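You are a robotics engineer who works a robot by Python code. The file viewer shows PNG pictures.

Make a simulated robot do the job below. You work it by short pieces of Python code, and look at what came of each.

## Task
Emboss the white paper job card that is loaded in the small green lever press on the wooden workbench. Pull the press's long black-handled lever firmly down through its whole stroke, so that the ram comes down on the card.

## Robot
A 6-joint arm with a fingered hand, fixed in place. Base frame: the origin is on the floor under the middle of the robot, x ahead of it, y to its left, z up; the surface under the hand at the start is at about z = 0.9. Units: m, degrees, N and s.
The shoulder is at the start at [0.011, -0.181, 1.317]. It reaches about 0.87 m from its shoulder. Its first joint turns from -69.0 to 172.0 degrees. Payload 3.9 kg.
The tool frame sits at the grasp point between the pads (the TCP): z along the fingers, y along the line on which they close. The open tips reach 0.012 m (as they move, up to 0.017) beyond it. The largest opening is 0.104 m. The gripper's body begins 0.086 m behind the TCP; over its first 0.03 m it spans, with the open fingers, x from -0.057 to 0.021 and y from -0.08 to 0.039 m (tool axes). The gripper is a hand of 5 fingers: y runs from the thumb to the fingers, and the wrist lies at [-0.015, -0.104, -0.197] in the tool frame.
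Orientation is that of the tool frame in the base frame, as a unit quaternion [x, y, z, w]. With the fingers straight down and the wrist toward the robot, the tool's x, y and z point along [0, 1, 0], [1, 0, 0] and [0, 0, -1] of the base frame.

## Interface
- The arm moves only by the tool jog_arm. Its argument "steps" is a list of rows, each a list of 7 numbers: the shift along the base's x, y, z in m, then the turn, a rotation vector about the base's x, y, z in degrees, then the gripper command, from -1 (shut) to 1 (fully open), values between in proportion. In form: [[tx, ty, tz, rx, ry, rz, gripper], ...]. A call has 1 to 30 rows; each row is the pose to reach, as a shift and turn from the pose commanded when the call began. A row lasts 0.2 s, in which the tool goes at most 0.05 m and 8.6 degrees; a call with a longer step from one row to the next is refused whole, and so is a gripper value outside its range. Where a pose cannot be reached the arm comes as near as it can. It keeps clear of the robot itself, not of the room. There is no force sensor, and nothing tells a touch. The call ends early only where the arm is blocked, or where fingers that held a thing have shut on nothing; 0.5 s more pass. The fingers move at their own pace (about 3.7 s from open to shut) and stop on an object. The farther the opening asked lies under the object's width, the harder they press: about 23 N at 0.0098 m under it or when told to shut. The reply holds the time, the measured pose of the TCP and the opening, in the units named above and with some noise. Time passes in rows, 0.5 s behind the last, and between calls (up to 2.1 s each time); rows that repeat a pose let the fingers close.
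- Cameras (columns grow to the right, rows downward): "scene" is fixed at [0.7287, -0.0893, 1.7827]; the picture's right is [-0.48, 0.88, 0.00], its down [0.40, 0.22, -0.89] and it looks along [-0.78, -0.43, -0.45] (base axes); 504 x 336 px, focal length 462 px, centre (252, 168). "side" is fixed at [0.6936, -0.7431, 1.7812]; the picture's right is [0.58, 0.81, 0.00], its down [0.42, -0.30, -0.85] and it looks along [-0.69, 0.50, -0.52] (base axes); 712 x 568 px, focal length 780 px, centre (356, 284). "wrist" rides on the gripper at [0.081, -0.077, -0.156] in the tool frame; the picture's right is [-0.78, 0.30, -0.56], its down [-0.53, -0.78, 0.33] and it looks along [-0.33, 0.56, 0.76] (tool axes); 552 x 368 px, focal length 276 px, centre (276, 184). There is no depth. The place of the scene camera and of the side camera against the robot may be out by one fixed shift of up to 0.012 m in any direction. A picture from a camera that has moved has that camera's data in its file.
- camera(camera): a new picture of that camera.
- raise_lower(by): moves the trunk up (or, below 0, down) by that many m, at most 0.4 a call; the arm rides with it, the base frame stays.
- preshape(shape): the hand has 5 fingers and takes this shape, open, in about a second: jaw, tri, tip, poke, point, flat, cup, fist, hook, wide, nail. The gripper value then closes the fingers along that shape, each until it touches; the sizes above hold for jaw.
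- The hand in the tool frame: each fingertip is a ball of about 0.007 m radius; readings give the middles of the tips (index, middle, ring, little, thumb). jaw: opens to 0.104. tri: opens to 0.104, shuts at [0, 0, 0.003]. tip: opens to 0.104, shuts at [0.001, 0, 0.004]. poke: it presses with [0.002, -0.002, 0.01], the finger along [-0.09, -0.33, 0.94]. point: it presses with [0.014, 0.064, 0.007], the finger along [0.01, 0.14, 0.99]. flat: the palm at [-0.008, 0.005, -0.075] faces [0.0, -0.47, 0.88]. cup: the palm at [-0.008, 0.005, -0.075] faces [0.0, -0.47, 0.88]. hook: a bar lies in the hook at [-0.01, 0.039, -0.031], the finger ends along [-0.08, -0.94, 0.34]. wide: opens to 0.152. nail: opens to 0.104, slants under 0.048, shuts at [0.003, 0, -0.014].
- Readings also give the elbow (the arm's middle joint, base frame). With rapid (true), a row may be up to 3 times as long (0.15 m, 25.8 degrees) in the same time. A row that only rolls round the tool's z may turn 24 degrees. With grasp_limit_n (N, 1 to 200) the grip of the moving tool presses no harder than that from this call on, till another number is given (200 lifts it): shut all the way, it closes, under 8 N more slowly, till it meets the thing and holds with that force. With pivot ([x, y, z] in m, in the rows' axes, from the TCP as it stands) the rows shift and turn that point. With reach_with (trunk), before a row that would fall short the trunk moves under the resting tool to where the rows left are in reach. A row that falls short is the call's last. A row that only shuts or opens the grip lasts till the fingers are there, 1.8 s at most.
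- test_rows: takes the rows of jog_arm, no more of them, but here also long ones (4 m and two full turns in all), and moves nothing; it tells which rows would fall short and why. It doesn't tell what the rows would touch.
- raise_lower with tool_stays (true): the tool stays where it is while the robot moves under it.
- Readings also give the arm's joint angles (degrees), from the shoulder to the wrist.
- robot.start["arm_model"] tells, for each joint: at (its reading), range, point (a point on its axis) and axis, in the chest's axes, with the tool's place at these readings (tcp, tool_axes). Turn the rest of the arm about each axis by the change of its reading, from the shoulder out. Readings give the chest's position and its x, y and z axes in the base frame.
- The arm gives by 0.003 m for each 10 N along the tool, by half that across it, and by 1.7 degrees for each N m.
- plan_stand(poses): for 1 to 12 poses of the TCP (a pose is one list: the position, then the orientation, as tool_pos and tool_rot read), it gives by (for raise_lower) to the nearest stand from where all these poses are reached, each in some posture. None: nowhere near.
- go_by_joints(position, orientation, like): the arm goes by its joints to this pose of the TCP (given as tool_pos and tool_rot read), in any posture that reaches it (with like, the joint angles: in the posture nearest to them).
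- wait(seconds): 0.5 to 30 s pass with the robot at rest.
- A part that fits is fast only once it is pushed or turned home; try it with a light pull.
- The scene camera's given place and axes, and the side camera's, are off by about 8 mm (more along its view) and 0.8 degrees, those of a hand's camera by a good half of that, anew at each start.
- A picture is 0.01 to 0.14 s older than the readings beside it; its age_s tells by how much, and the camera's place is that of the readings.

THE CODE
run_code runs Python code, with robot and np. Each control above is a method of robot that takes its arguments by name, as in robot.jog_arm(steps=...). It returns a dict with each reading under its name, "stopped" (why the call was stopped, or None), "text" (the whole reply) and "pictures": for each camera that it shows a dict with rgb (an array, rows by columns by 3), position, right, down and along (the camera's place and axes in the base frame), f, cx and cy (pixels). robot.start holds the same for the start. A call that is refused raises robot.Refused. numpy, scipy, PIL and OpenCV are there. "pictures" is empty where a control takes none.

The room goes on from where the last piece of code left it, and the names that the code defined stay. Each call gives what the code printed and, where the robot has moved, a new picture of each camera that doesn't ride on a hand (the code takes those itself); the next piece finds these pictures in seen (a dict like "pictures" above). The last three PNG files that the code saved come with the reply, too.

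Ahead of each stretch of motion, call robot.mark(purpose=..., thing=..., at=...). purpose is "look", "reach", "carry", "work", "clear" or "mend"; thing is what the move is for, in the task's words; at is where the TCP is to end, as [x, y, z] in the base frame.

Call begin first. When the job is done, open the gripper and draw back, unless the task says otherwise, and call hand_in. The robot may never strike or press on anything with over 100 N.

Request:
begin()

```text
The code runs in /workdir/runs/start0.
clock: 0.0
tool_pos: [0.2938, -0.4139, 1.4734]
tool_rot: [0.707, 0.707, 0.0, 0.001]
opening: 0.1037
shape: jaw
fingertips: [[0.0065, 0.0575, 0.0027], [-0.0116, 0.0589, 0.0041], [-0.0279, 0.0593, 0.0003], [-0.0434, 0.0574, -0.0193], [-0.0002, -0.0589, 0.0017]]
joint angles: [32.4, 138.4, 0.0, 106.5, 136.0, -73.0, 11.3]
elbow: [-0.097, -0.4004, 1.5453]
trunk travel left (down, up): [-0.419, 0.038]
chest position: [-0.0287, -0.0053, 1.316]
chest axes: [[1.0, -0.0002, -0.0038], [0.0002, 1.0, 0.0036], [0.0038, -0.0036, 1.0]]
at 0 s; pictures: scene, side
```

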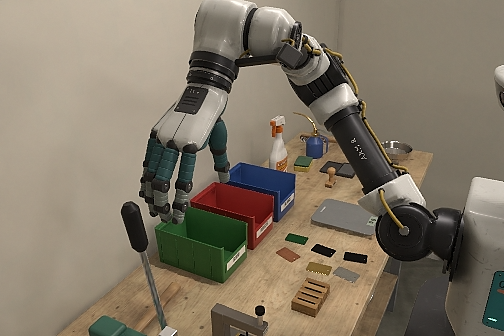

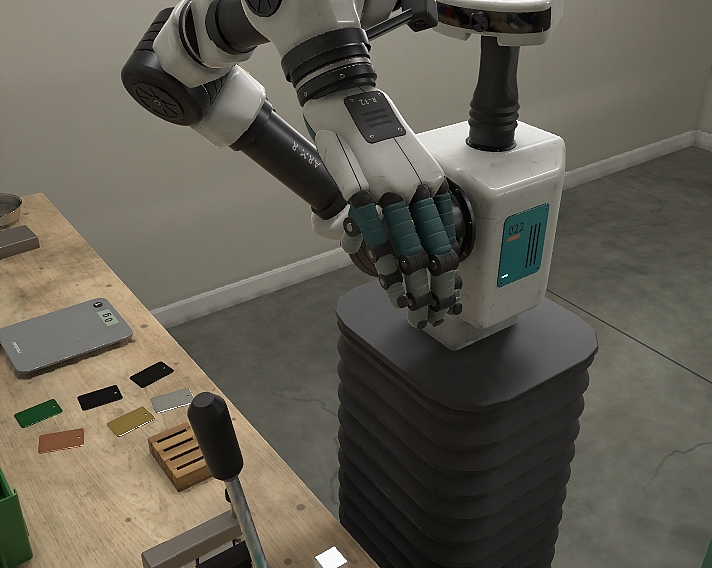

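```python
from PIL import Image
import json
s=robot.start
for k,v in s.items():
    if k!='pictures': print(k, v)
def save(p,name,scale=2):
    im=Image.fromarray(np.asarray(p['rgb']).astype(np.uint8)); im=im.resize((im.width*scale,im.height*scale),Image.LANCZOS); im.save(name)
P={}
for c in ['scene','side','wrist']:
    r=robot.camera(camera=c); p=r['pictures'][c]; P[c]=p
    print(c,{k:v for k,v in p.items() if k!='rgb'})
    save(p,c+'0.png')
```

```text
stopped None
text clock: 0.0
tool_pos: [0.2938, -0.4139, 1.4734]
tool_rot: [0.707, 0.707, 0.0, 0.001]
opening: 0.1037
shape: jaw
fingertips: [[0.0065, 0.0575, 0.0027], [-0.0116, 0.0589, 0.0041], [-0.0279, 0.0593, 0.0003], [-0.0434, 0.0574, -0.0193], [-0.0002, -0.0589, 0.0017]]
joint angles: [32.4, 138.4, 0.0, 106.5, 136.0, -73.0, 11.3]
elbow: [-0.097, -0.4004, 1.5453]
trunk travel left (down, up): [-0.419, 0.038]
chest position: [-0.0287, -0.0053, 1.316]
chest axes: [[1.0, -0.0002, -0.0038], [0.0002, 1.0, 0.0036], [0.0038, -0.0036, 1.0]]
clock 0.0
tool_pos [0.2938, -0.4139, 1.4734]
tool_rot [0.707, 0.707, 0.0, 0.001]
opening 0.1037
shape jaw
fingertips [[0.0065, 0.0575, 0.0027], [-0.0116, 0.0589, 0.0041], [-0.0279, 0.0593, 0.0003], [-0.0434, 0.0574, -0.0193], [-0.0002, -0.0589, 0.0017]]
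joint angles [32.4, 138.4, 0.0, 106.5, 136.0, -73.0, 11.3]
elbow [-0.097, -0.4004, 1.5453]
trunk travel left (down, up) [-0.419, 0.038]
chest position [-0.0287, -0.0053, 1.316]
chest axes [[1.0, -0.0002, -0.0038], [0.0002, 1.0, 0.0036], [0.0038, -0.0036, 1.0]]
arm_model {'at': [32.41, 138.36, 0.0, 106.5, 136.04, -72.96, 11.32], 'range': [[-66.0, 170.0], [-23.0, 147.0], [0.0, 0.0], [2.0, 144.0], [-164.0, 164.0], [-115.0, 115.0], [-172.0, 172.0]], 'point': [[0.0411, -0.1069, 0.0014], [0.0411, -0.1766, 0.0017], [0.0014, -0.2424, 0.0646], [-0.0661, -0.3957, 0.2274], [0.0192, -0.3962, 0.2824], [0.2192, -0.4176, 0.3588], [0.2525, -0.4179, 0.315]], 'axis': [[0.0, -1.0, 0.0036], [-0.8447, -0.0019, -0.5352], [0.0, 0.0, 0.0], [-0.3556, 0.7494, 0.5586], [0.9235, 0.1899, 0.3332], [0.1563, -0.9798, 0.1251], [0.6054, -0.0051, -0.7959]], 'slides': [False, False, False, False, False, False, False], 'tcp': [0.3245, -0.4038, 0.1619], 'tool_axes': [[0.0, 1.0, -0.0064], [1.0, 0.0001, 0.0045], [0.0045, -0.0064, -1.0]]}
scene {'position': array([ 0.7287, -0.0893,  1.7827]), 'right': array([-0.4767,  0.879 ,  0.    ]), 'down': array([ 0.3971,  0.2153, -0.8922]), 'along': array([-0.7843, -0.4253, -0.4517]), 'f': 461.6, 'cx': 252.0, 'cy': 168.0, 'age_s': 0.039}
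side {'position': array([ 0.6936, -0.7431,  1.7812]), 'right': array([0.5834, 0.8122, 0.    ]), 'down': array([ 0.4228, -0.3037, -0.8538]), 'along': array([-0.6934,  0.4981, -0.5206]), 'f': 780.3, 'cx': 356.0, 'cy': 284.0, 'age_s': 0.042}
wrist {'position': array([ 0.2158, -0.3336,  1.6283]), 'right': array([ 0.295 , -0.7761,  0.5573]), 'down': array([-0.7764, -0.5347, -0.3338]), 'along': array([ 0.557 , -0.3343, -0.7603]), 'f': 275.9, 'cx': 276.0, 'cy': 184.0, 'age_s': 0.054}
at 0 s; pictures: scene0.png, side0.png, wrist0.png
```

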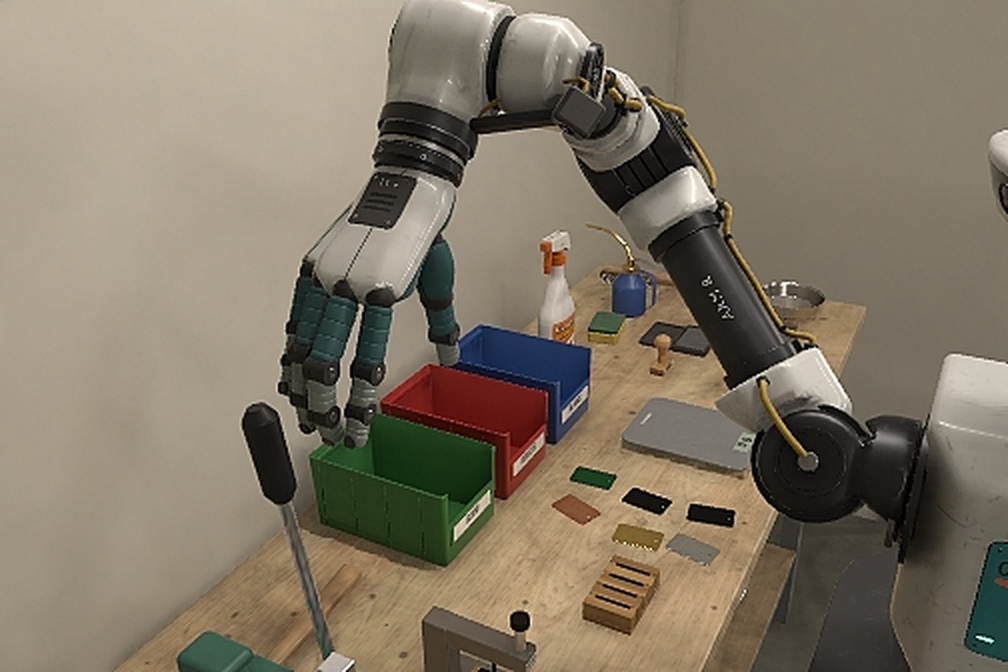

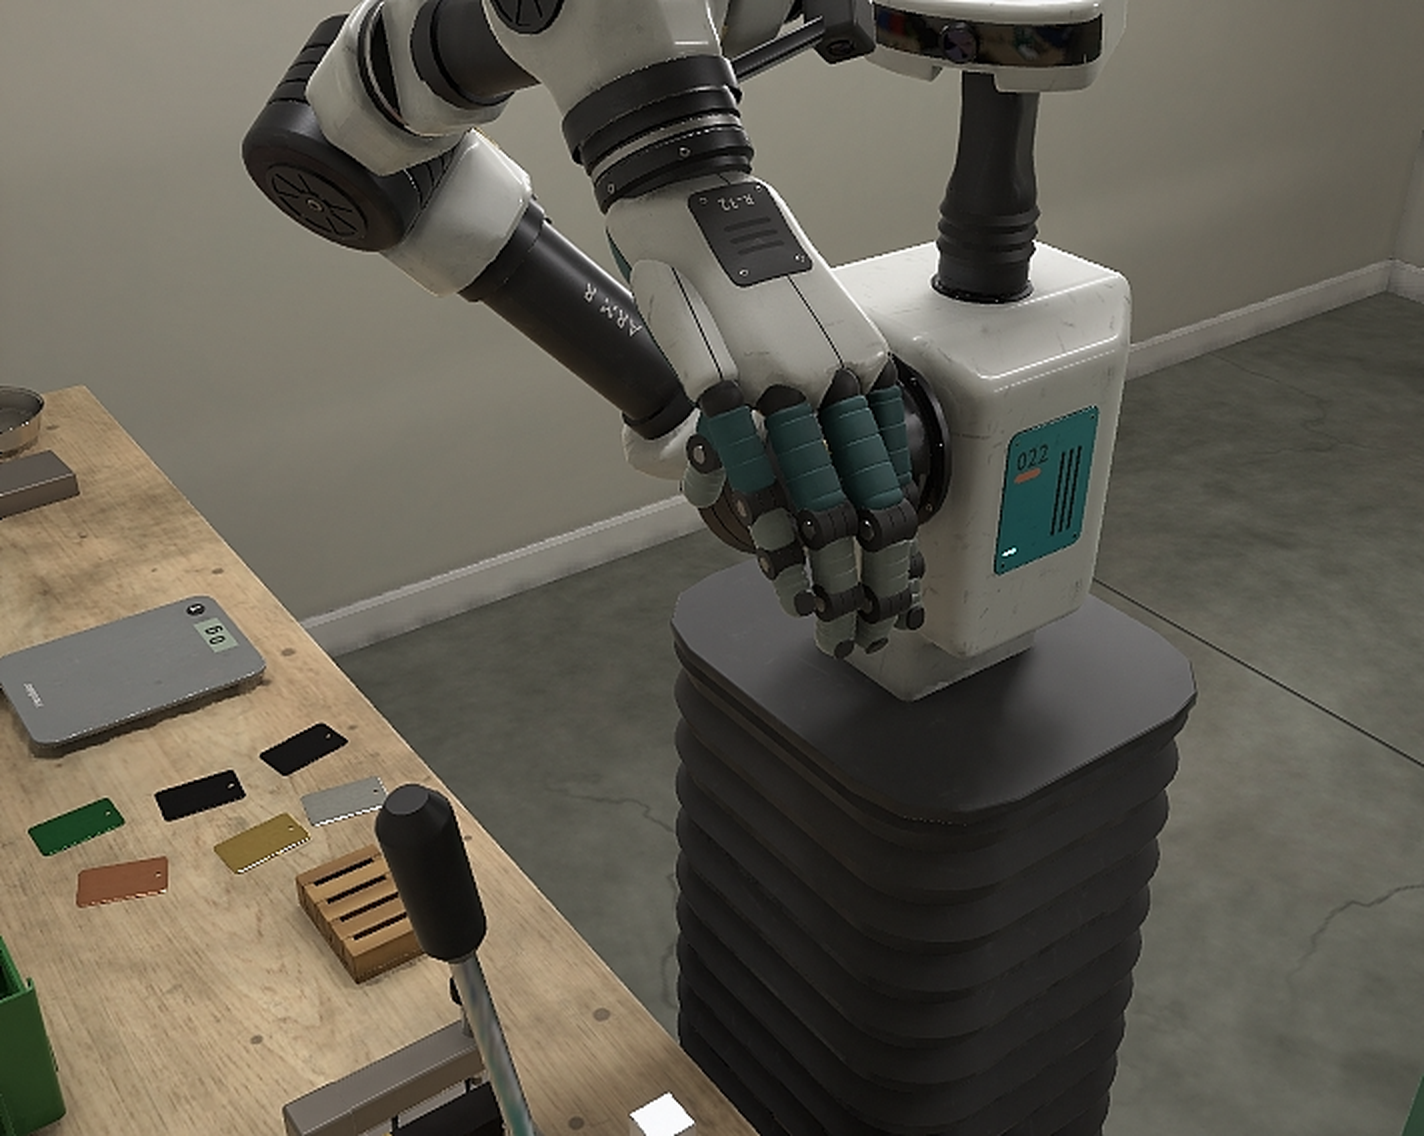

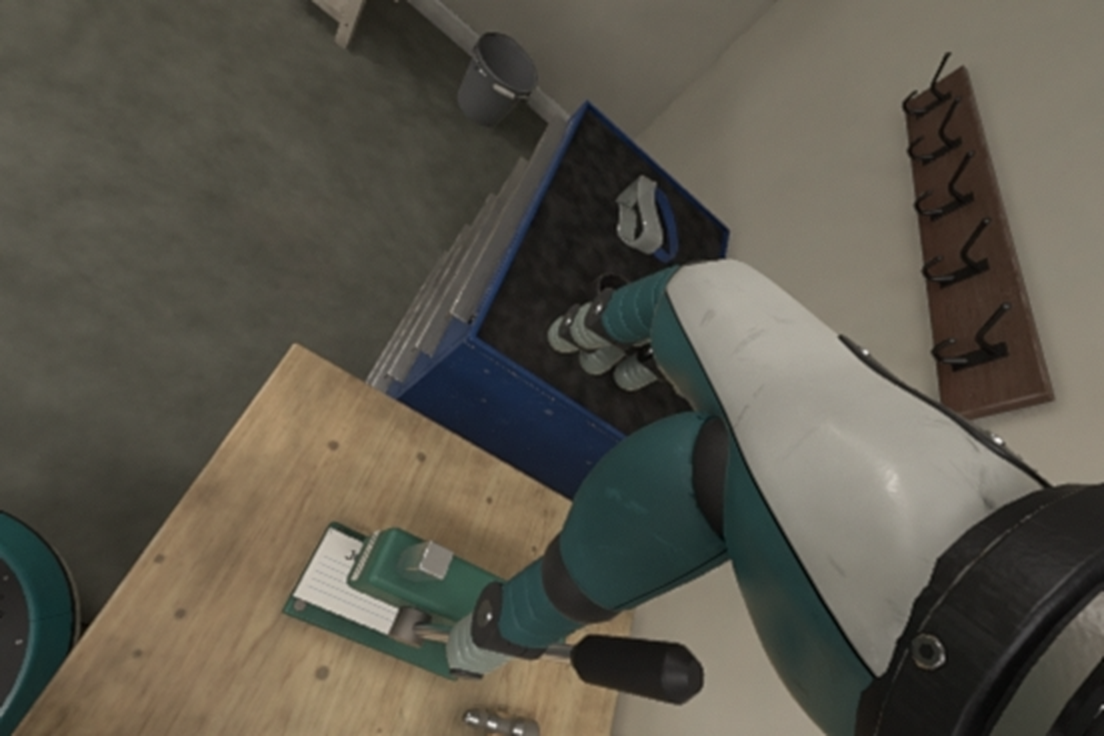

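```python
from PIL import ImageDraw
def crop(p,box,name,scale=6,grid=10):
    im=Image.fromarray(np.asarray(p['rgb']).astype(np.uint8)).crop(box)
    im=im.resize((im.width*scale,im.height*scale),Image.BICUBIC)
    d=ImageDraw.Draw(im)
    for x in range((box[0]//grid+1)*grid,box[2],grid):
        d.line([((x-box[0])*scale,0),((x-box[0])*scale,8)],fill=(255,255,0)); d.text(((x-box[0])*scale+2,8),str(x),fill=(255,255,0))
    for y in range((box[1]//grid+1)*grid,box[3],grid):
        d.line([(0,(y-box[1])*scale),(8,(y-box[1])*scale)],fill=(255,255,0)); d.text((10,(y-box[1])*scale-4),str(y),fill=(255,255,0))
    im.save(name); return im
crop(P['wrist'],(130,245,360,368),'a.png',6)
crop(P['scene'],(70,190,290,336),'b.png',6)
crop(P['side'],(130,380,370,568),'c.png',5)
```

```text
at 0 s; pictures: a.png, b.png, c.png
```

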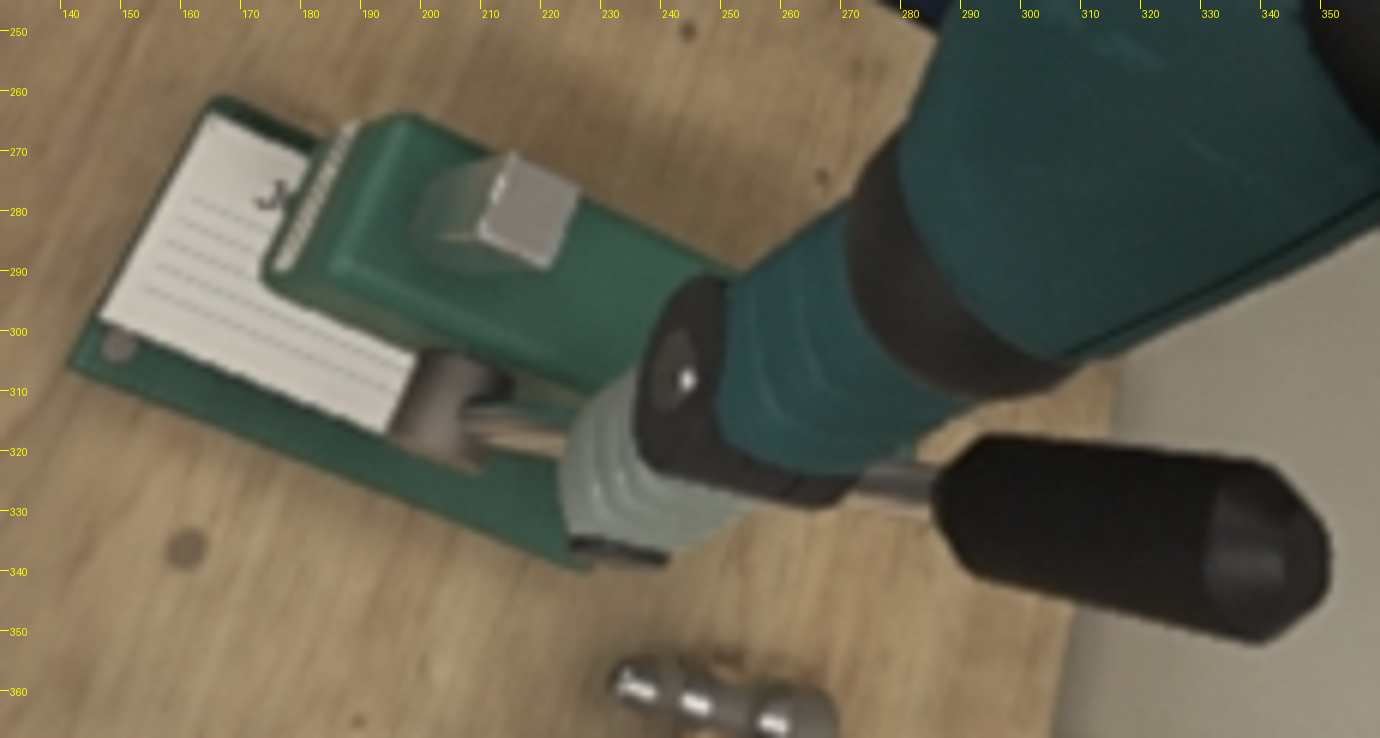

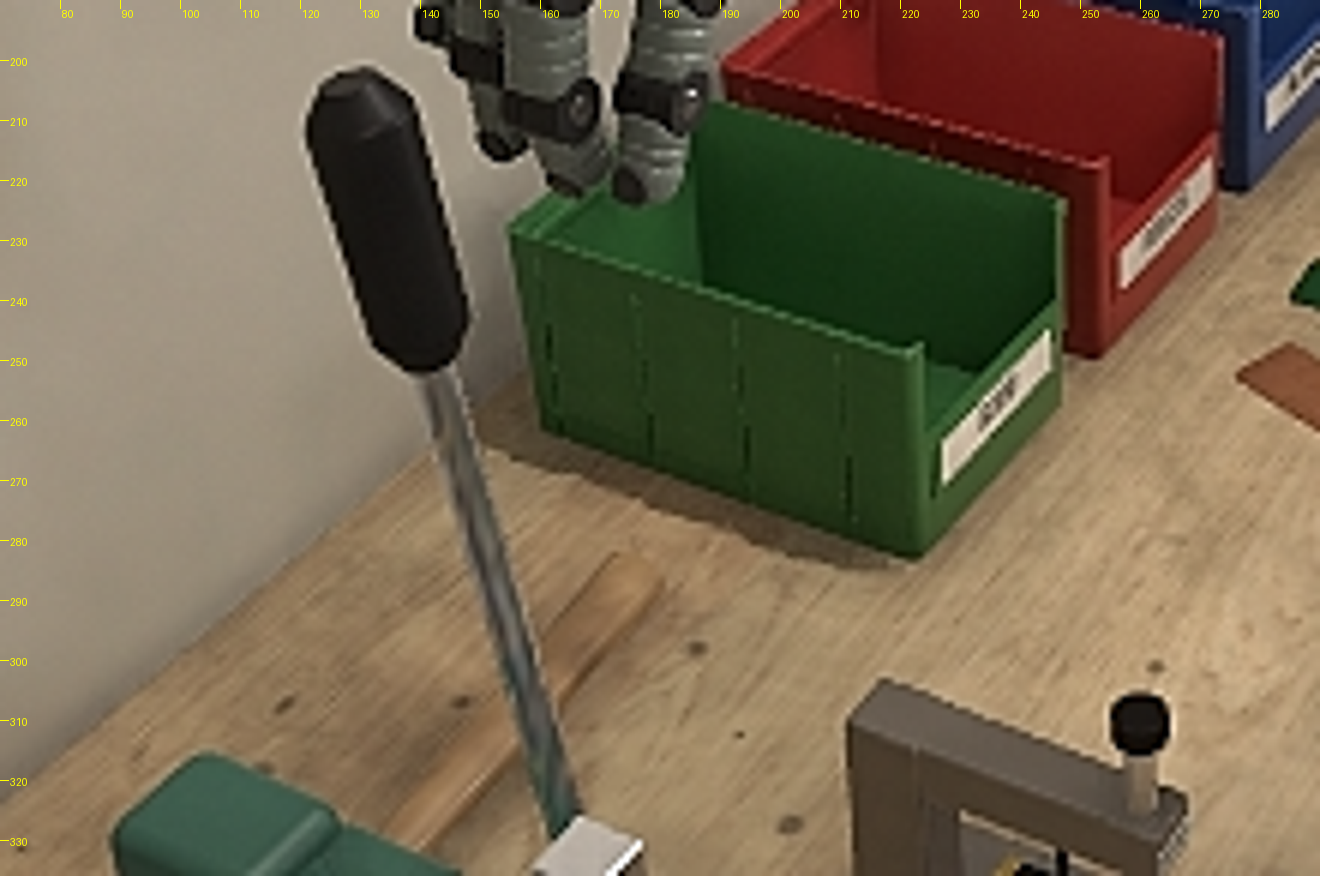

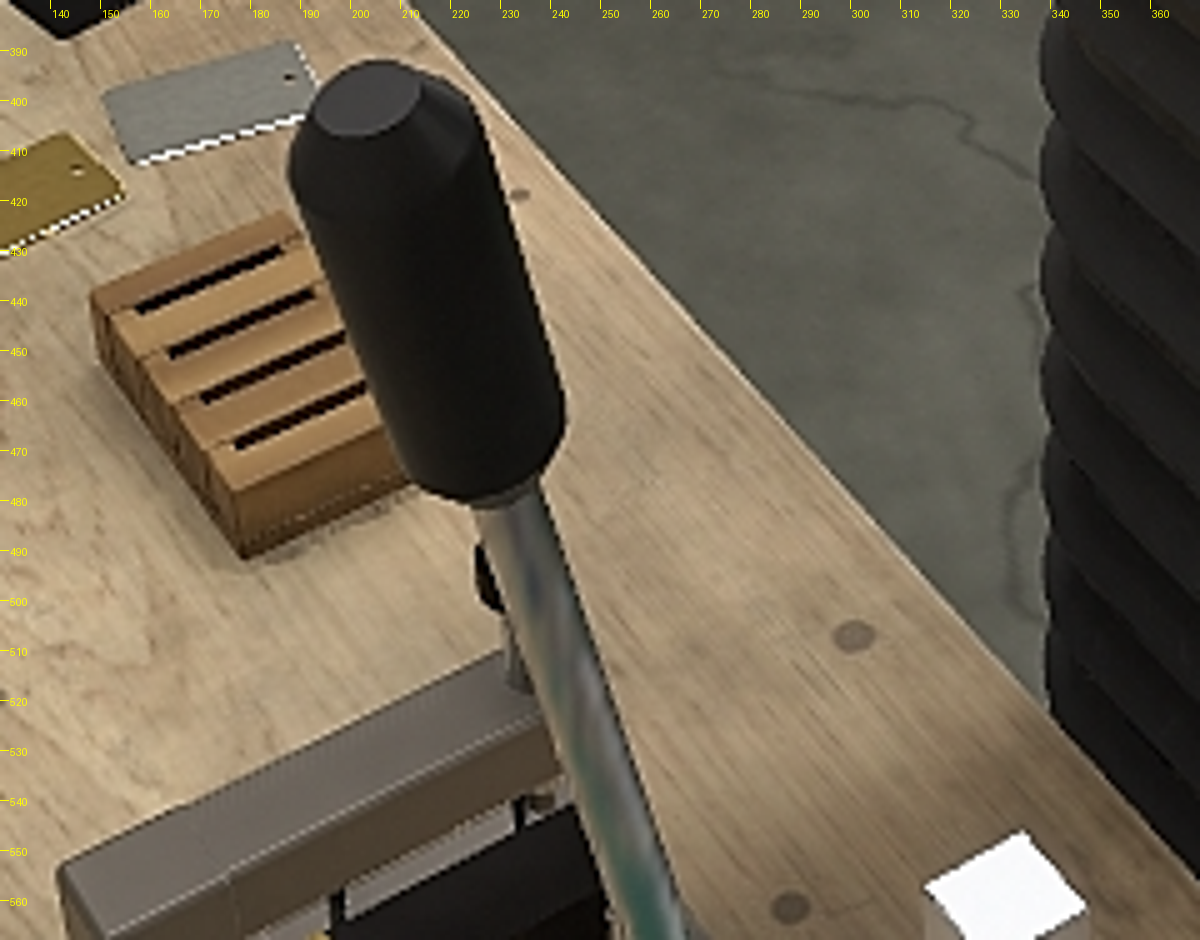

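```python
np.set_printoptions(precision=4,suppress=True)
def ray(p,u,v):
    d=np.array(p['along'])+np.array(p['right'])*(u-p['cx'])/p['f']+np.array(p['down'])*(v-p['cy'])/p['f']
    return np.array(p['position']),d/np.linalg.norm(d)
def proj(p,X):
    d=np.array(X)-p['position']; z=d@p['along']
    return np.array([p['cx']+p['f']*(d@p['right'])/z,p['cy']+p['f']*(d@p['down'])/z])
def tri(obs):
    A=np.zeros((3,3));b=np.zeros(3)
    for p,u,v in obs:
        o,d=ray(p,u,v);M=np.eye(3)-np.outer(d,d);A+=M;b+=M@o
    X=np.linalg.solve(A,b)
    return X,[np.round(proj(p,X)-[u,v],1) for p,u,v in obs]
def onz(p,u,v,z):
    o,d=ray(p,u,v);return o+d*(z-o[2])/d[2]
sc,si,wr=P['scene'],P['side'],P['wrist']
print('top',tri([(sc,129,204),(si,203.5,400)]),tri([(sc,129,204),(si,203.5,400),(wr,347.5,338)]))
print('bot',tri([(sc,141.5,249.5),(si,230,474)]),tri([(sc,141.5,249.5),(si,230,474),(wr,289,327.5)]))
print('ram corners',tri([(sc,166.7,326),(si,315,557.3),(wr,221.5,289.5)]),tri([(sc,177.3,330),(si,334.3,546),(wr,209.7,284)]))
print(tri([(si,347.3,561),(wr,215.5,270)]))
for nm,(u,v) in dict(c1=(141.3,305.5),c2=(166,261),c3=(228,340),k1=(146.5,297.7),k2=(165.3,263.5),k3=(194,317),bench=(148,171.5)).items():
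    print(nm,onz(wr,u,v,0.9),onz(wr,u,v,0.93))
for u,v in [(42,193),(152,311),(378,568)]: print(onz(si,u,v,.9))
for u,v in [(432,152),(358,336)]: print(onz(sc,u,v,.9))
```

```text
top (array([ 0.2576, -0.5698,  1.3962]), [array([ 1. , -2.5]), array([2. , 5.5])]) (array([ 0.2667, -0.568 ,  1.4022]), [array([-2.5, -2.9]), array([8.8, 4.9]), array([-1.3,  5.8])])
bot (array([ 0.2576, -0.5552,  1.3108]), [array([ 1.1, -2.5]), array([2.1, 5.1])]) (array([ 0.2671, -0.5539,  1.3185]), [array([-2.5, -3. ]), array([8.3, 4.6]), array([-2. ,  4.6])])
ram corners (array([ 0.2954, -0.4938,  1.2027]), [array([-3.6, -4. ]), array([7.8, 4.6]), array([-4. ,  3.2])]) (array([ 0.2949, -0.4726,  1.2031]), [array([-3.8, -3.7]), array([7.6, 4.1]), array([-4.2,  3.2])])
(array([ 0.318 , -0.4767,  1.2132]), [array([5.6, 0.8]), array([1.3, 3.1])])
c1 [ 0.2597 -0.4515  0.9   ] [ 0.2579 -0.4466  0.93  ]
c2 [ 0.3666 -0.4515  0.9   ] [ 0.3604 -0.4466  0.93  ]
c3 [ 0.2622 -0.6829  0.9   ] [ 0.2603 -0.6685  0.93  ]
k1 [ 0.2777 -0.4532  0.9   ] [ 0.2752 -0.4483  0.93  ]
k2 [ 0.3607 -0.4529  0.9   ] [ 0.3547 -0.448   0.93  ]
k3 [ 0.2795 -0.5758  0.9   ] [ 0.2769 -0.5658  0.93  ]
bench [ 0.5462 -0.2973  0.9   ] [ 0.5326 -0.2988  0.93  ]
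[-1.3522 -0.3105  0.9   ]
[-0.6379 -0.3022  0.9   ]
[ 0.1392 -0.308   0.9   ]
[-1.3354 -0.2781  0.9   ]
[-0.1231 -0.2543  0.9   ]
at 0 s; pictures: none, as the robot has not moved
```

```python
from scipy.spatial.transform import Rotation as Rot
from scipy.optimize import least_squares
am=s['arm_model']
q0=np.array(am['at']);PT=np.array(am['point']);AX=np.array(am['axis']);RG=np.array(am['range'])
for i in range(7):
    if i!=2: AX[i]/=np.linalg.norm(AX[i])
T0=np.array(am['tcp']);R0=Rot.from_matrix(np.array(am['tool_axes']).T).as_matrix()
CP=np.array(s['chest position']);CR=Rot.from_matrix(np.array(s['chest axes']).T).as_matrix()
def rv(a,t):
    K=np.array([[0,-a[2],a[1]],[a[2],0,-a[0]],[-a[1],a[0],0]]);return np.eye(3)+np.sin(t)*K+(1-np.cos(t))*K@K
def fk(q,dz=0,full=False):
    R=CR.copy();t=CP+[0,0,dz];pts=[];axs=[]
    for i in range(7):
        pts.append(R@PT[i]+t);axs.append(R@AX[i])
        if i==2: continue
        Ri=rv(AX[i],np.radians(q[i]-q0[i]));t=t+R@(PT[i]-Ri@PT[i]);R=R@Ri
    if full: return R@T0+t,R@R0,np.array(pts),np.array(axs)
    return R@T0+t,R@R0
print(fk(q0,0,True))
IDX=[0,1,3,4,5,6]
def ik(p,R,qi,dz=0,it=60,lim=True):
    q=np.array(qi,float)
    for k in range(it):
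        pp,RR,pts,axs=fk(q,dz,True)
        e=np.r_[p-pp,0.25*Rot.from_matrix(R@RR.T).as_rotvec()]
        if np.linalg.norm(e)<1e-4: break
        J=np.r_[np.cross(axs[IDX],pp-pts[IDX]).T,0.25*axs[IDX].T]
        d=J.T@np.linalg.solve(J@J.T+1e-4*np.eye(6),e)
        m=np.abs(d).max()
        if m>0.4:d*=0.4/m
        q[IDX]+=np.degrees(d)
        if lim:q=np.clip(q,RG[:,0],RG[:,1])
    return q,np.linalg.norm(e)
def onx(p,u,v,x):
    o,d=ray(p,u,v);return o+d*(x-o[0])/d[0]
# lever line and hub
top=np.array([0.2667,-0.568,1.4022]);bot=np.array([0.2671,-0.5539,1.3185])
for z in [1.08,1.1,1.12,1.14,1.16]:
    print(z,onz(wr,205,314,z), top+(bot-top)*(z-top[2])/(bot[2]-top[2]))
for x in [0.257,0.267,0.275]:
    a=onx(sc,129,204,x);b=onx(sc,163.5,326,x);c=onx(si,203.5,400,x);d=onx(si,261.5,566,x)
    print(a,b,np.degrees(np.arctan2((a-b)[1],(a-b)[2])),c,d,np.degrees(np.arctan2((c-d)[1],(c-d)[2])))
crop(sc,(130,100,260,235),'a.png',7)
crop(si,(320,180,480,340),'b.png',6)
crop(wr,(260,120,350,210),'c.png',8)
```

```text
(array([ 0.2963, -0.4097,  1.4752]), array([[ 0.0001,  1.    ,  0.0007],
       [ 1.    , -0.0001, -0.0028],
       [-0.0028,  0.0007, -1.    ]]), array([[ 0.0124, -0.1122,  1.3169],
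       [ 0.0124, -0.1819,  1.3169],
       [-0.0271, -0.2479,  1.3797],
       [-0.094 , -0.4018,  1.5422],
       [-0.0085, -0.4025,  1.5969],
       [ 0.1918, -0.4242,  1.6725],
       [ 0.2249, -0.4244,  1.6285]]), array([[-0.0002, -1.    ,  0.    ],
       [-0.8467,  0.0002, -0.532 ],
       [ 0.    ,  0.    ,  0.    ],
       [-0.3533,  0.7474,  0.5626],
       [ 0.9248,  0.1885,  0.3304],
       [ 0.1566, -0.9802,  0.121 ],
       [ 0.6024, -0.0024, -0.7982]]))
1.08 [ 0.2754 -0.5333  1.08  ] [ 0.2682 -0.5137  1.08  ]
1.1 [ 0.2732 -0.5261  1.1   ] [ 0.2681 -0.5171  1.1   ]
1.12 [ 0.271  -0.5188  1.12  ] [ 0.268  -0.5205  1.12  ]
1.14 [ 0.2688 -0.5115  1.14  ] [ 0.268  -0.5238  1.14  ]
1.16 [ 0.2667 -0.5042  1.16  ] [ 0.2679 -0.5272  1.16  ]
[ 0.257  -0.5734  1.3901] [ 0.257  -0.5298  1.1415] -9.944074514473469 [ 0.257  -0.5706  1.4015] [ 0.257 -0.536  1.189] -9.245810489659878
[ 0.267  -0.5631  1.3984] [ 0.267  -0.5205  1.1551] -9.944074514473446 [ 0.267  -0.5745  1.4102] [ 0.267  -0.5407  1.2025] -9.24581048965986
[ 0.275  -0.5549  1.4051] [ 0.275 -0.513  1.166] -9.94407451447348 [ 0.275  -0.5777  1.4172] [ 0.275  -0.5445  1.2134] -9.245810489659847
at 0 s; pictures: a.png, b.png, c.png
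```

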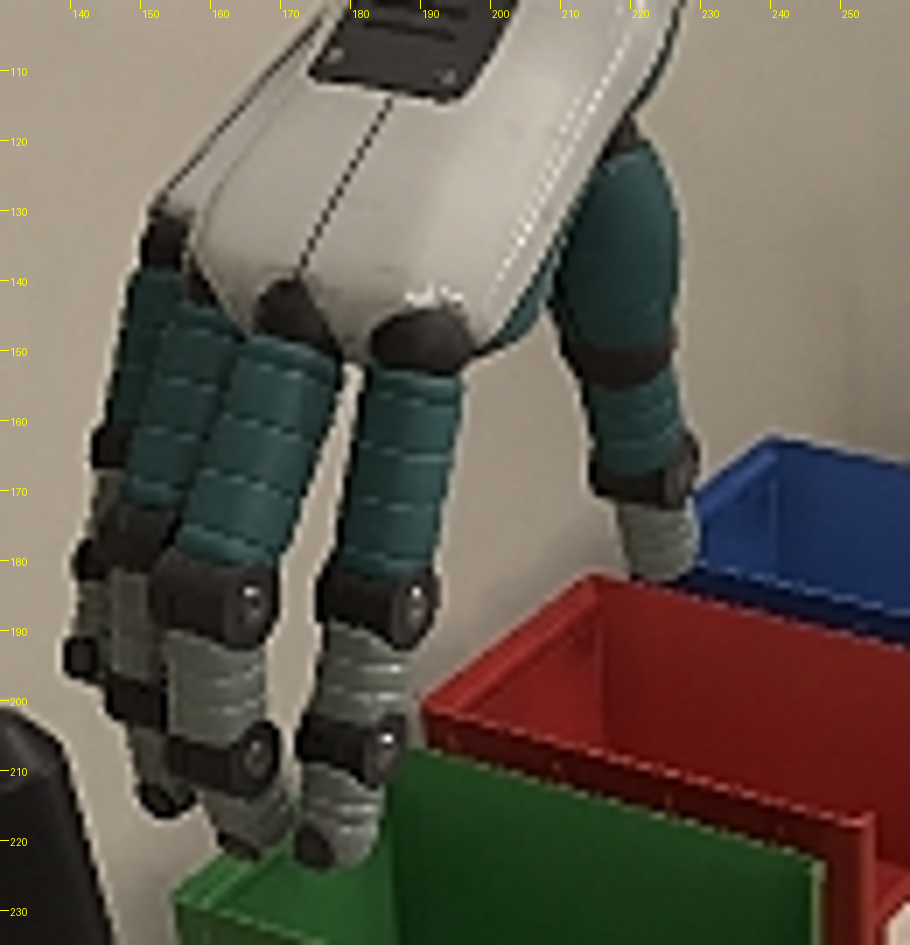

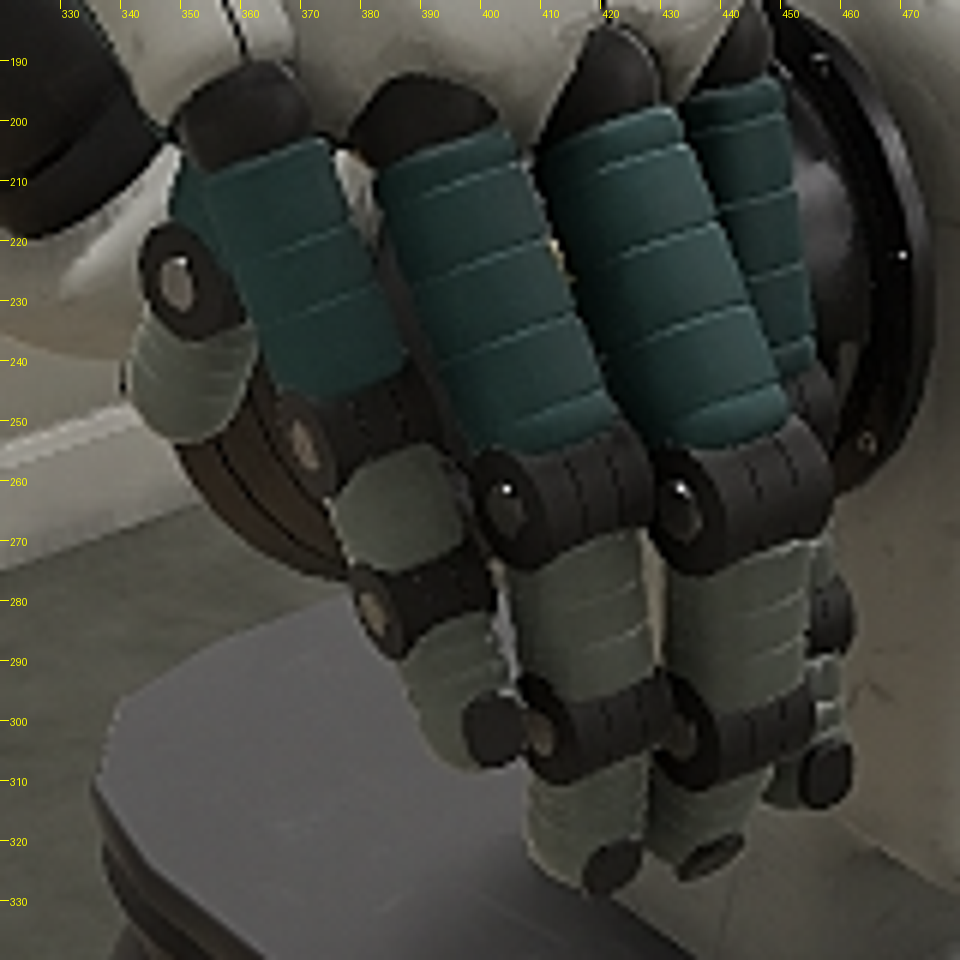

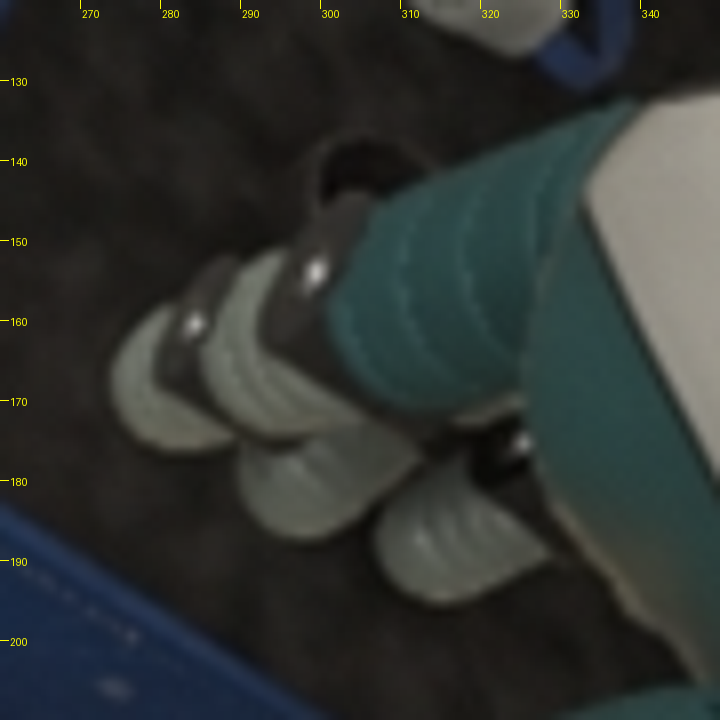

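```python
def pose(r): return np.array(r['tool_pos']),Rot.from_quat(r['tool_rot']).as_matrix()
p_s,R_s=pose(s)
tips=np.array([p_s+R_s@t for t in s['fingertips']])
tipobs={'scene':{0:(177.5,218.5),1:(165.5,217),2:(154,211),4:(224,177.5)},
'side':{0:(455,306),1:(436,317.5),2:(417,319),3:(399,299),4:(351,244)},
'wrist':{0:(282,168),1:(298,179),2:(315,187),4:(235,326)}}
for c in tipobs:
    for i,uv in tipobs[c].items(): print(c,i,proj(P[c],tips[i])-uv)
def adj(p,x):
    R=Rot.from_rotvec(x[3:]).as_matrix();q=dict(p)
    q['position']=np.array(p['position'])+x[:3]
    for k in ['right','down','along']:q[k]=R@p[k]
    return q
pts={'top':{'scene':(129,204),'side':(203.5,400),'wrist':(347.5,338.5)},
'bot':{'scene':(141.5,249.5),'side':(230,474),'wrist':(289,327.5)},
'r1':{'scene':(166.7,326),'side':(315,557.3),'wrist':(221.5,289.5)},
'r2':{'scene':(177.3,330),'side':(334.3,546),'wrist':(209.7,284)},
'r3':{'side':(347.3,561),'wrist':(215.5,270)},
'green':{'scene':(296.5,239),'side':(38,413.5)},'blk1':{'scene':(323.3,250.2),'side':(100,397.5)},'blk2':{'scene':(355.3,257.5),'side':(152,374.5)},
'cop':{'scene':(288,254.5),'side':(61,441)},'brass':{'scene':(319,268.5),'side':(131,421.5)},
'fr':{'scene':(217.3,303.2),'side':(141.8,553)}}
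cams=['scene','side','wrist'];names=list(pts)
X0=np.array([tri([(P[c],*uv) for c,uv in pts[n].items()])[0] for n in names])
def res(x):
    C={c:adj(P[c],x[6*i:6*i+6]) for i,c in enumerate(cams)};X=x[18:].reshape(-1,3);r=[]
    for i,c in enumerate(cams):
        sp,sa=(0.008,0.008) if c!='wrist' else (0.003,0.005)
        r+=list(x[6*i:6*i+3]/sp)+list(x[6*i+3:6*i+6]/sa)
        for k,uv in tipobs[c].items(): r+=list((proj(C[c],tips[k])-uv)/1.5)
    for n,Xn in zip(names,X):
        for c,uv in pts[n].items(): r+=list((proj(C[c],Xn)-uv)/(0.7 if n!='bot' else 1.5))
    return np.array(r)
sol=least_squares(res,np.r_[np.zeros(18),X0.ravel()])
print(sol.cost,sol.x[:18].reshape(3,6))
cov=np.linalg.inv(sol.jac.T@sol.jac)
for n,X,sd in zip(names,sol.x[18:].reshape(-1,3),np.sqrt(np.diag(cov))[18:].reshape(-1,3)):print(n,X,sd)
C={c:adj(P[c],sol.x[6*i:6*i+6]) for i,c in enumerate(cams)}
XX=dict(zip(names,sol.x[18:].reshape(-1,3)))
x=XX['top'][0]
print('hub',onx(C['wrist'],205,314,x),onx(C['scene'],163.5,326,x),onx(C['side'],261.5,566,x))
for z in [1.08,1.1,1.12,1.14]: print(onz(C['wrist'],205,314,z))
for nm,(u,v) in dict(c1=(141.3,305.5),c2=(166,261),c3=(228,340),k1=(146.5,297.7),k2=(165.3,263.5),k3=(194,317),bench=(148,171.5),b2=(8,368)).items():
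    print(nm,onz(C['wrist'],u,v,0.9),onz(C['wrist'],u,v,0.93))
```

```text
scene 0 [-5.9388 -2.1357]
scene 1 [-6.1456 -2.9242]
scene 2 [-5.3337 -2.653 ]
scene 4 [-6.7327 -1.507 ]
side 0 [1.5502 3.3171]
side 1 [2.7702 2.4141]
side 2 [4.7751 4.239 ]
side 3 [4.6737 6.5208]
side 4 [4.524  4.1679]
wrist 0 [ 5.8713 -0.5094]
wrist 1 [6.0513 0.0212]
wrist 2 [6.5385 0.6132]
wrist 4 [ 7.179  -0.2196]
15.684262426553506 [[-0.0084 -0.0092 -0.0103 -0.0187  0.0003  0.0039]
 [-0.001   0.0022 -0.0052  0.0099 -0.0081  0.0038]
 [ 0.0011 -0.0026  0.0039  0.002   0.0014 -0.0051]]
top [ 0.2711 -0.5711  1.4056] [0.0009 0.0012 0.0011]
bot [ 0.272  -0.5567  1.3237] [0.0015 0.0016 0.0021]
r1 [ 0.3006 -0.4971  1.212 ] [0.0013 0.0013 0.0024]
r2 [ 0.3002 -0.4763  1.2123] [0.0013 0.0013 0.0024]
r3 [ 0.3213 -0.4766  1.2138] [0.0013 0.0013 0.0025]
green [-0.4366 -0.5825  0.8948] [0.0138 0.0046 0.0121]
blk1 [-0.4163 -0.4826  0.8966] [0.0132 0.0042 0.0118]
blk2 [-0.4263 -0.3829  0.8964] [0.0134 0.0041 0.0119]
cop [-0.3474 -0.5721  0.8953] [0.0117 0.0043 0.0112]
brass [-0.327  -0.4619  0.8962] [0.0112 0.0038 0.0109]
fr [ 0.0395 -0.5772  1.0135] [0.0046 0.0027 0.0063]
hub [ 0.2711 -0.5226  1.1182] [ 0.2711 -0.5325  1.1679] [ 0.2711 -0.5349  1.1975]
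[ 0.2751 -0.5364  1.08  ]
[ 0.273  -0.5292  1.1   ]
[ 0.2709 -0.5219  1.12  ]
[ 0.2688 -0.5147  1.14  ]
c1 [ 0.2594 -0.4534  0.9   ] [ 0.2577 -0.4486  0.93  ]
c2 [ 0.3668 -0.454   0.9   ] [ 0.3607 -0.4491  0.93  ]
c3 [ 0.2608 -0.6858  0.9   ] [ 0.259  -0.6714  0.93  ]
k1 [ 0.2776 -0.4552  0.9   ] [ 0.2751 -0.4504  0.93  ]
k2 [ 0.3609 -0.4554  0.9   ] [ 0.355  -0.4505  0.93  ]
k3 [ 0.2787 -0.5784  0.9   ] [ 0.2762 -0.5684  0.93  ]
bench [ 0.5481 -0.3     0.9   ] [ 0.5345 -0.3015  0.93  ]
b2 [ 0.0972 -0.3039  0.9   ] [ 0.1021 -0.3052  0.93  ]
at 0 s; pictures: none, as the robot has not moved
```

```python
H=np.array([0.271,-0.522,1.12]);RAD=0.247
ex=np.array([1.,0,0])
def Lv(t): t=np.radians(t);return np.array([0,np.sin(t),np.cos(t)])
def Tv(t): t=np.radians(t);return np.array([0,np.cos(t),-np.sin(t)])
def grasp(t,phi,sg=1,tilt=0,hp=np.array([-0.012,0.0,-0.058]),rad=None):
    # tool x along sg*L(t+tilt); tool z = cos(phi) X + sin(phi) T
    x=sg*Lv(t+tilt);z=np.cos(np.radians(phi))*ex+np.sin(np.radians(phi))*Tv(t+tilt)
    R=np.c_[x,np.cross(z,x),z]
    return H+(rad or RAD)*Lv(t)-R@hp,R
rng=np.random.default_rng(0)
def allik(p,R,dz=0,n=14):
    out=[]
    for k in range(n):
        qi=q0 if k==0 else rng.uniform(RG[:,0],RG[:,1])
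        q,e=ik(p,R,qi,dz,it=40)
        if e<1e-3 and not any(np.abs(q-o).max()<3 for o in out): out.append(q)
    return out
import time;t0=time.time()
for sg in [1]:
  for phi in [-90,-45,0,30,60,90,120]:
    print('sg',sg,'phi',phi)
    for t in [-10,30,70,100]:
        p,R=grasp(t,phi,sg)
        print('  ',t,[ (np.round(q[IDX]).astype(int).tolist(),np.round(fk(q,0,True)[2][3],2).tolist()) for q in allik(p,R,0,10)], 'wrist',np.round(p+R@[-0.015,-0.104,-0.197],2))
print(time.time()-t0)
for z in [1.1,1.13,1.16,1.19]:
    print(z,[np.round(onz(C['side'],u,v,z)[:2],3).tolist() for u,v in [(336,310),(345,294),(440,404),(490,410),(585,372),(597,345),(580,315)]])
```

```text
sg 1 phi -90
   -10 [] wrist [ 0.38 -0.43  1.38]
   30 [([23, 31, 107, -106, -110, 141], [0.15, -0.35, 1.07]), ([22, 19, 129, 58, 97, -56], [0.15, -0.29, 1.04])] wrist [ 0.38 -0.28  1.26]
   70 [([7, 1, 108, 17, 104, -9], [0.08, -0.19, 0.99])] wrist [ 0.38 -0.25  1.07]
   100 [] wrist [ 0.38 -0.31  0.94]
sg 1 phi -45
   -10 [] wrist [ 0.25 -0.4   1.39]
   30 [([2, 36, 133, -80, -87, 136], [0.05, -0.37, 1.05])] wrist [ 0.25 -0.25  1.25]
   70 [([-16, 27, 113, -133, -82, 169], [-0.04, -0.33, 1.03]), ([-17, -2, 126, 20, 64, -6], [-0.06, -0.17, 0.99])] wrist [ 0.25 -0.23  1.04]
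   100 [([-15, 11, 92, 1, 95, -3], [-0.04, -0.25, 1.0])] wrist [ 0.25 -0.31  0.91]
sg 1 phi 0
   -10 [] wrist [ 0.13 -0.46  1.38]
   30 [] wrist [ 0.13 -0.31  1.28]
   70 [([-43, 53, 133, -101, -65, 151], [-0.1, -0.45, 1.15])] wrist [ 0.13 -0.26  1.11]
   100 [([-40, 44, 110, -137, -61, 160], [-0.12, -0.41, 1.12]), ([-40, 17, 122, 14, 46, -14], [-0.17, -0.28, 1.06])] wrist [ 0.13 -0.3   0.98]
sg 1 phi 30
   -10 [] wrist [ 0.1  -0.54  1.36]
   30 [] wrist [ 0.1  -0.38  1.32]
   70 [] wrist [ 0.1  -0.29  1.18]
   100 [([-54, 56, 125, -101, -47, 131], [-0.12, -0.46, 1.18])] wrist [ 0.1  -0.29  1.06]
sg 1 phi 60
   -10 [] wrist [ 0.11 -0.63  1.35]
   30 [] wrist [ 0.11 -0.46  1.37]
   70 [] wrist [ 0.11 -0.32  1.27]
   100 [] wrist [ 0.11 -0.27  1.14]
sg 1 phi 90
   -10 [] wrist [ 0.17 -0.7   1.34]
   30 [] wrist [ 0.17 -0.52  1.4 ]
   70 [] wrist [ 0.17 -0.34  1.33]
   100 [] wrist [ 0.17 -0.26  1.21]
sg 1 phi 120
   -10 [] wrist [ 0.25 -0.73  1.33]
   30 [] wrist [ 0.25 -0.55  1.42]
   70 [] wrist [ 0.25 -0.35  1.37]
   100 [] wrist [ 0.25 -0.25  1.25]
1.7726054191589355
1.1 [[-0.157, -0.163], [-0.188, -0.125], [0.109, -0.177], [0.156, -0.131], [0.172, 0.037], [0.139, 0.103], [0.071, 0.145]]
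1.13 [[-0.12, -0.189], [-0.149, -0.152], [0.135, -0.202], [0.179, -0.158], [0.196, 0.003], [0.164, 0.066], [0.098, 0.106]]
1.16 [[-0.082, -0.215], [-0.11, -0.179], [0.161, -0.227], [0.203, -0.185], [0.219, -0.032], [0.188, 0.028], [0.126, 0.066]]
1.19 [[-0.044, -0.24], [-0.071, -0.207], [0.186, -0.252], [0.227, -0.212], [0.242, -0.066], [0.213, -0.009], [0.153, 0.027]]
at 0 s; pictures: none, as the robot has not moved
```

```python
def margin(q): return np.minimum(q-RG[:,0],RG[:,1]-q)[IDX].min()
t0=time.time();RES=[]
for dz in [0.0,-0.15,-0.3,-0.41]:
 for sg in [1,-1]:
  for tilt in [0]:
   for phi in range(-180,180,20):
    p,R=grasp(-10,phi,sg,tilt)
    for q in allik(p,R,dz,8):
        qs=[q];last=-10
        for t in range(0,131,10):
            p,R=grasp(t,phi,sg,tilt);q2,e=ik(p,R,qs[-1],dz,it=30)
            if e>1e-3 or np.abs(q2-qs[-1]).max()>45:break
            qs.append(q2);last=t
        RES.append((dz,sg,tilt,phi,last,qs))
        if last>=60: print(dz,sg,phi,last,np.round(qs[0][IDX]),np.round(qs[min(10,len(qs)-1)][IDX]),'minelbz',round(min(fk(q,dz,True)[2][3][2] for q in qs[:12]),2))
print(time.time()-t0)
```

```text
-0.15 1 -120 80 [ 74.  39.  81.  67. 113. -84.] [ 30.   6. 108.   9. 110. -10.] minelbz 0.89
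-0.15 1 -100 100 [ 68.  43.  97.  87. 112. -89.] [ 15.   7. 108.   7. 104.  -2.] minelbz 0.86
-0.15 1 -100 80 [  71.   41.   71.  -86. -110.  116.] [  20.   29.  104. -146. -106.  167.] minelbz 0.91
-0.15 1 -80 90 [  67.   42.   87.  -70. -107.  110.] [   5.   35.  106. -148.  -99.  171.] minelbz 0.89
-0.15 1 -60 110 [  64.   46.  101.  -49. -109.  107.] [  -7.   41.  113. -140.  -86.  165.] minelbz 0.89
-0.15 -1 -180 80 [ 71.  41.  91.  80. 111.  93.] [ 23.   3. 112.   9.  99. 172.] minelbz 0.87
-0.15 -1 -160 70 [ 67.  48. 105. 103. 115.  89.] [ 18.  -1. 124.  16.  73. 164.] minelbz 0.86
-0.15 -1 -160 100 [  70.   41.   81.  -75. -107.  -68.] [   9.   32.  105. -150. -102.   -8.] minelbz 0.89
-0.15 -1 -140 110 [  67.   43.   96.  -56. -107.  -73.] [  -3.   37.  112. -144.  -89.  -13.] minelbz 0.89
-0.15 -1 -120 130 [  62.   52.  110.  -30. -113.  -70.] [ -15.   45.  119. -134.  -77.  -21.] minelbz 0.88
-0.15 -1 160 80 [ 77.  39.  74.  61. 114.  99.] [ 33.   5. 107.   7. 114. 170.] minelbz 0.9
-0.3 1 -120 80 [ 117.   33.   14. -121. -113.  133.] [  50.   29.   99. -148.  -99.  167.] minelbz 0.85
-0.3 1 -100 120 [102.  28.  69.  71.  95. -85.] [ 32.   9. 117.   9.  79.  -4.] minelbz 0.74
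-0.3 1 -100 90 [ 105.   31.   42. -104.  -99.  119.] [  33.   36.  108. -145.  -90.  170.] minelbz 0.81
-0.3 1 -80 130 [ 97.  32.  86.  94.  95. -97.] [ 21.  12. 127.  13.  60.  -8.] minelbz 0.72
-0.3 1 -40 90 [ 99.  31.  84. -47. -98.  88.] [-10.  79. 134. -96. -81. 137.] minelbz 0.77
-0.3 1 60 60 [ 44. 118.  72. 157. -61.  66.] [ 65. 108. 138. 106. -65.  73.] minelbz 1.09
-0.3 1 60 70 [  41.  106.   60.  -27.   68. -126.] [  60.  101.  123.  -78.   73. -130.] minelbz 1.07
-0.3 1 60 70 [ 106.   68.   53.  -95.   99. -112.] [  77.   75.  123.  -92.  101. -127.] minelbz 1.03
-0.3 -1 -180 110 [ 109.   32.   33. -110. -102.  -56.] [  36.   33.  106. -149.  -94.   -9.] minelbz 0.8
-0.3 -1 -180 80 [105.  28.  60.  64.  97. 100.] [ 43.   3. 115.  10.  76. 169.] minelbz 0.79
-0.3 -1 -160 80 [100.  30.  80.  86.  94.  87.] [ 32.   3. 126.  13.  56. 167.] minelbz 0.75
-0.3 -1 -160 130 [103.  30.  53. -93. -94. -69.] [  25.   39.  114. -141.  -80.  -15.] minelbz 0.8
-0.3 -1 -140 130 [100.  29.  68. -74. -91. -80.] [  13.   48.  122. -127.  -70.  -25.] minelbz 0.79
-0.3 -1 -120 100 [100.  30.  79. -54. -95. -90.] [  -1.   63.  131. -107.  -68.  -39.] minelbz 0.77
-0.3 -1 0 100 [ 25. 111.  51.  -1.  79.  39.] [ 47. 113. 132. -77.  70.  41.] minelbz 1.1
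-0.3 -1 20 120 [ -5. 118.  31.  36. 106.  30.] [ 33. 130. 123. -55.  69.  27.] minelbz 1.17
-0.41 1 -80 130 [125.  22.  49.  80.  88. -85.] [ 39.  12. 128.  18.  41. -11.] minelbz 0.66
-0.41 1 -80 100 [ 131.   23.   16. -101.  -91.  123.] [  39.   42.  115. -131.  -60.  161.] minelbz 0.73
-0.41 1 -60 100 [124.  22.  40. -80. -85. 104.] [  29.   53.  124. -109.  -51.  145.] minelbz 0.73
-0.41 1 -60 70 [ 121.   25.   68.  105.   89. -100.] [ 51.  31. 143. 113.  44. -96.] minelbz 0.75
-0.41 1 -40 60 [ 121.   31.   75.  129.   96. -107.] [  67.   43.  143.  152.   71. -114.] minelbz 0.84
-0.41 1 0 60 [ 27. 144.  82.  98. -49. 133.] [ 41. 118. 143.  16. -66. 133.] minelbz 1.04
-0.41 1 0 60 [ 128.   29.   65.  -14. -101.   79.] [  88.    8.  137.  -11. -103.   27.] minelbz 0.93
-0.41 1 20 60 [ 28. 142.  73. 130. -44. 103.] [ 51. 122. 140.  49. -49. 116.] minelbz 1.04
-0.41 1 40 90 [  21.  129.   46.  -16.   60. -121.] [  59.  115.  132.  -92.   53. -131.] minelbz 1.01
-0.41 1 60 110 [   3.  129.   26.   15.   81. -135.] [  48.  131.  122.  -64.   53. -150.] minelbz 1.05
-0.41 -1 -160 80 [134.  20.  30.  71.  91. 106.] [ 51.   3. 123.  17.  41. 162.] minelbz 0.72
-0.41 -1 -140 110 [127.  22.  31. -87. -85. -69.] [  33.   47.  122. -118.  -51.  -29.] minelbz 0.73
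-0.41 -1 -120 60 [122.  29.  71. 121.  93.  75.] [ 66.  35. 142. 142.  63.  64.] minelbz 0.82
-0.41 -1 -120 90 [125.  21.  47. -66. -85. -84.] [ 23.  59. 132. -90. -48. -50.] minelbz 0.71
-0.41 -1 -80 60 [ 24. 146.  81.  94. -52. -42.] [ 36. 122. 143.   9. -71. -39.] minelbz 1.07
-0.41 -1 -80 60 [ 129.   27.   62.  -22.  -98. -101.] [  86.    3.  137.  -18.  -94. -157.] minelbz 0.91
-0.41 -1 -60 60 [ 27. 144.  75. 121. -44. -68.] [ 48. 123. 141.  38. -53. -56.] minelbz 1.05
-0.41 -1 -40 90 [ 21. 131.  47. -22.  58.  64.] [  61.  112.  136. -101.   53.   56.] minelbz 0.99
-0.41 -1 -20 100 [  9. 129.  31.   7.  75.  48.] [ 50. 129. 125. -71.  49.  36.] minelbz 1.03
7.705510854721069
at 0 s; pictures: none, as the robot has not moved
```

```python
def upsol(p,R,dz):
    out=[]
    for qi in [q0,[40,120,0,100,90,-60,60],[40,120,0,100,-90,60,-100],[40,120,0,70,0,60,-100],[40,120,0,70,150,-60,70],[40,120,0,70,0,60,60],[40,120,0,100,-150,-60,30],[70,70,0,100,-90,90,-100]]:
        q,e=ik(p,R,qi,dz,it=30)
        if e<1e-3 and not any(np.abs(q-o).max()<3 for o in out): out.append(q)
    return out
t0=time.time()
for dz in [-0.15,-0.25,-0.35]:
    print('dz',dz,'  (A: same wrist branch as now, B: flipped wrist)')
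    for phi in range(30,151,15):
        row=''
        for t in range(-10,131,10):
            p,R=grasp(t,phi,1)
            S=[q for q in upsol(p,R,dz) if fk(q,dz,True)[2][3][2]>1.03]
            a=any(q[5]<0 and q[4]>0 for q in S);b=any(q[5]>0 for q in S)
            row+=' '+('A' if a else '.')+('B' if b else '.')
        print('%4d'%phi,row)
print(time.time()-t0)
```

```text
dz -0.15   (A: same wrist branch as now, B: flipped wrist)
  30  .. .. .. .. .. .. .. .. .. .. .. .. .. .. ..
  45  .. .. .. .. .. .. .. .. .. .. .. .. .. .. ..
  60  .. .. .. .. .. .. .. .. .. .. .. .. .. .. ..
  75  .. .. .. .. .. .. .. .. .. .. .. .. .. .. ..
  90  .. .. .. .. .. .. .. .. .. .. .. .. .. .. ..
 105  .B .. .. .. .. .. .. .. .. .. .B .. .. .. ..
 120  .. .. .B .B .B AB AB AB AB AB .B .B .B .. ..
 135  .. .. .. .. .. .B .B .B .B .B .B .B .B .. ..
 150  .. .. .. .. .. .. .. .. .. .B .B .B .. .. ..
dz -0.25   (A: same wrist branch as now, B: flipped wrist)
  30  .. .. .. .. .. .. .. .. .. .. .. .. .. .. ..
  45  .. .. .. .. .. .. .. .. .. .. .. .. .. .. ..
  60  .. .. .. .. .. .. .. .. .. .. .. .. .. .. ..
  75  AB AB AB AB .B .B .B .B .. .. .. .. .. .. ..
  90  .B .B .B .B .B AB AB AB AB AB .. .B .. .. ..
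 105  .B .B .B .B .B .B .B .B .B .B .B .B .B .B ..
 120  .. .. .. .. .B .B .B .B .B .B .B .B .B .. ..
 135  .. .. .. .. .. .. .. .. .. .B .B .B .. .. ..
 150  .. .. .. .. .. .. .. .. .. .. .B .. .. .. ..
dz -0.35   (A: same wrist branch as now, B: flipped wrist)
  30  AB AB AB AB AB AB AB .B .B .. .. .. .. .. ..
  45  AB AB AB AB AB AB AB AB .B .. .. .. .. .. ..
  60  .B .B .B .B AB AB AB AB AB .B .B .. .. .. ..
  75  .B .B .B .B .B .B .B .B .B .B .B .B .B .. ..
  90  .. .B .B .B .B .B .B .B .B .B .B .B .B .B ..
 105  .. .. .. .B .B .B .B .B .B .B .B .B .B .B .B
 120  .. .. .. .. .. .. .. .. .. .. .. .. .. .. ..
 135  .. .. .. .. .. .. .. .. .. .. .. .. .. .. ..
 150  .. .. .. .. .. .. .. .. .. .. .. .. .. .. ..
14.25527286529541
at 0 s; pictures: none, as the robot has not moved
```

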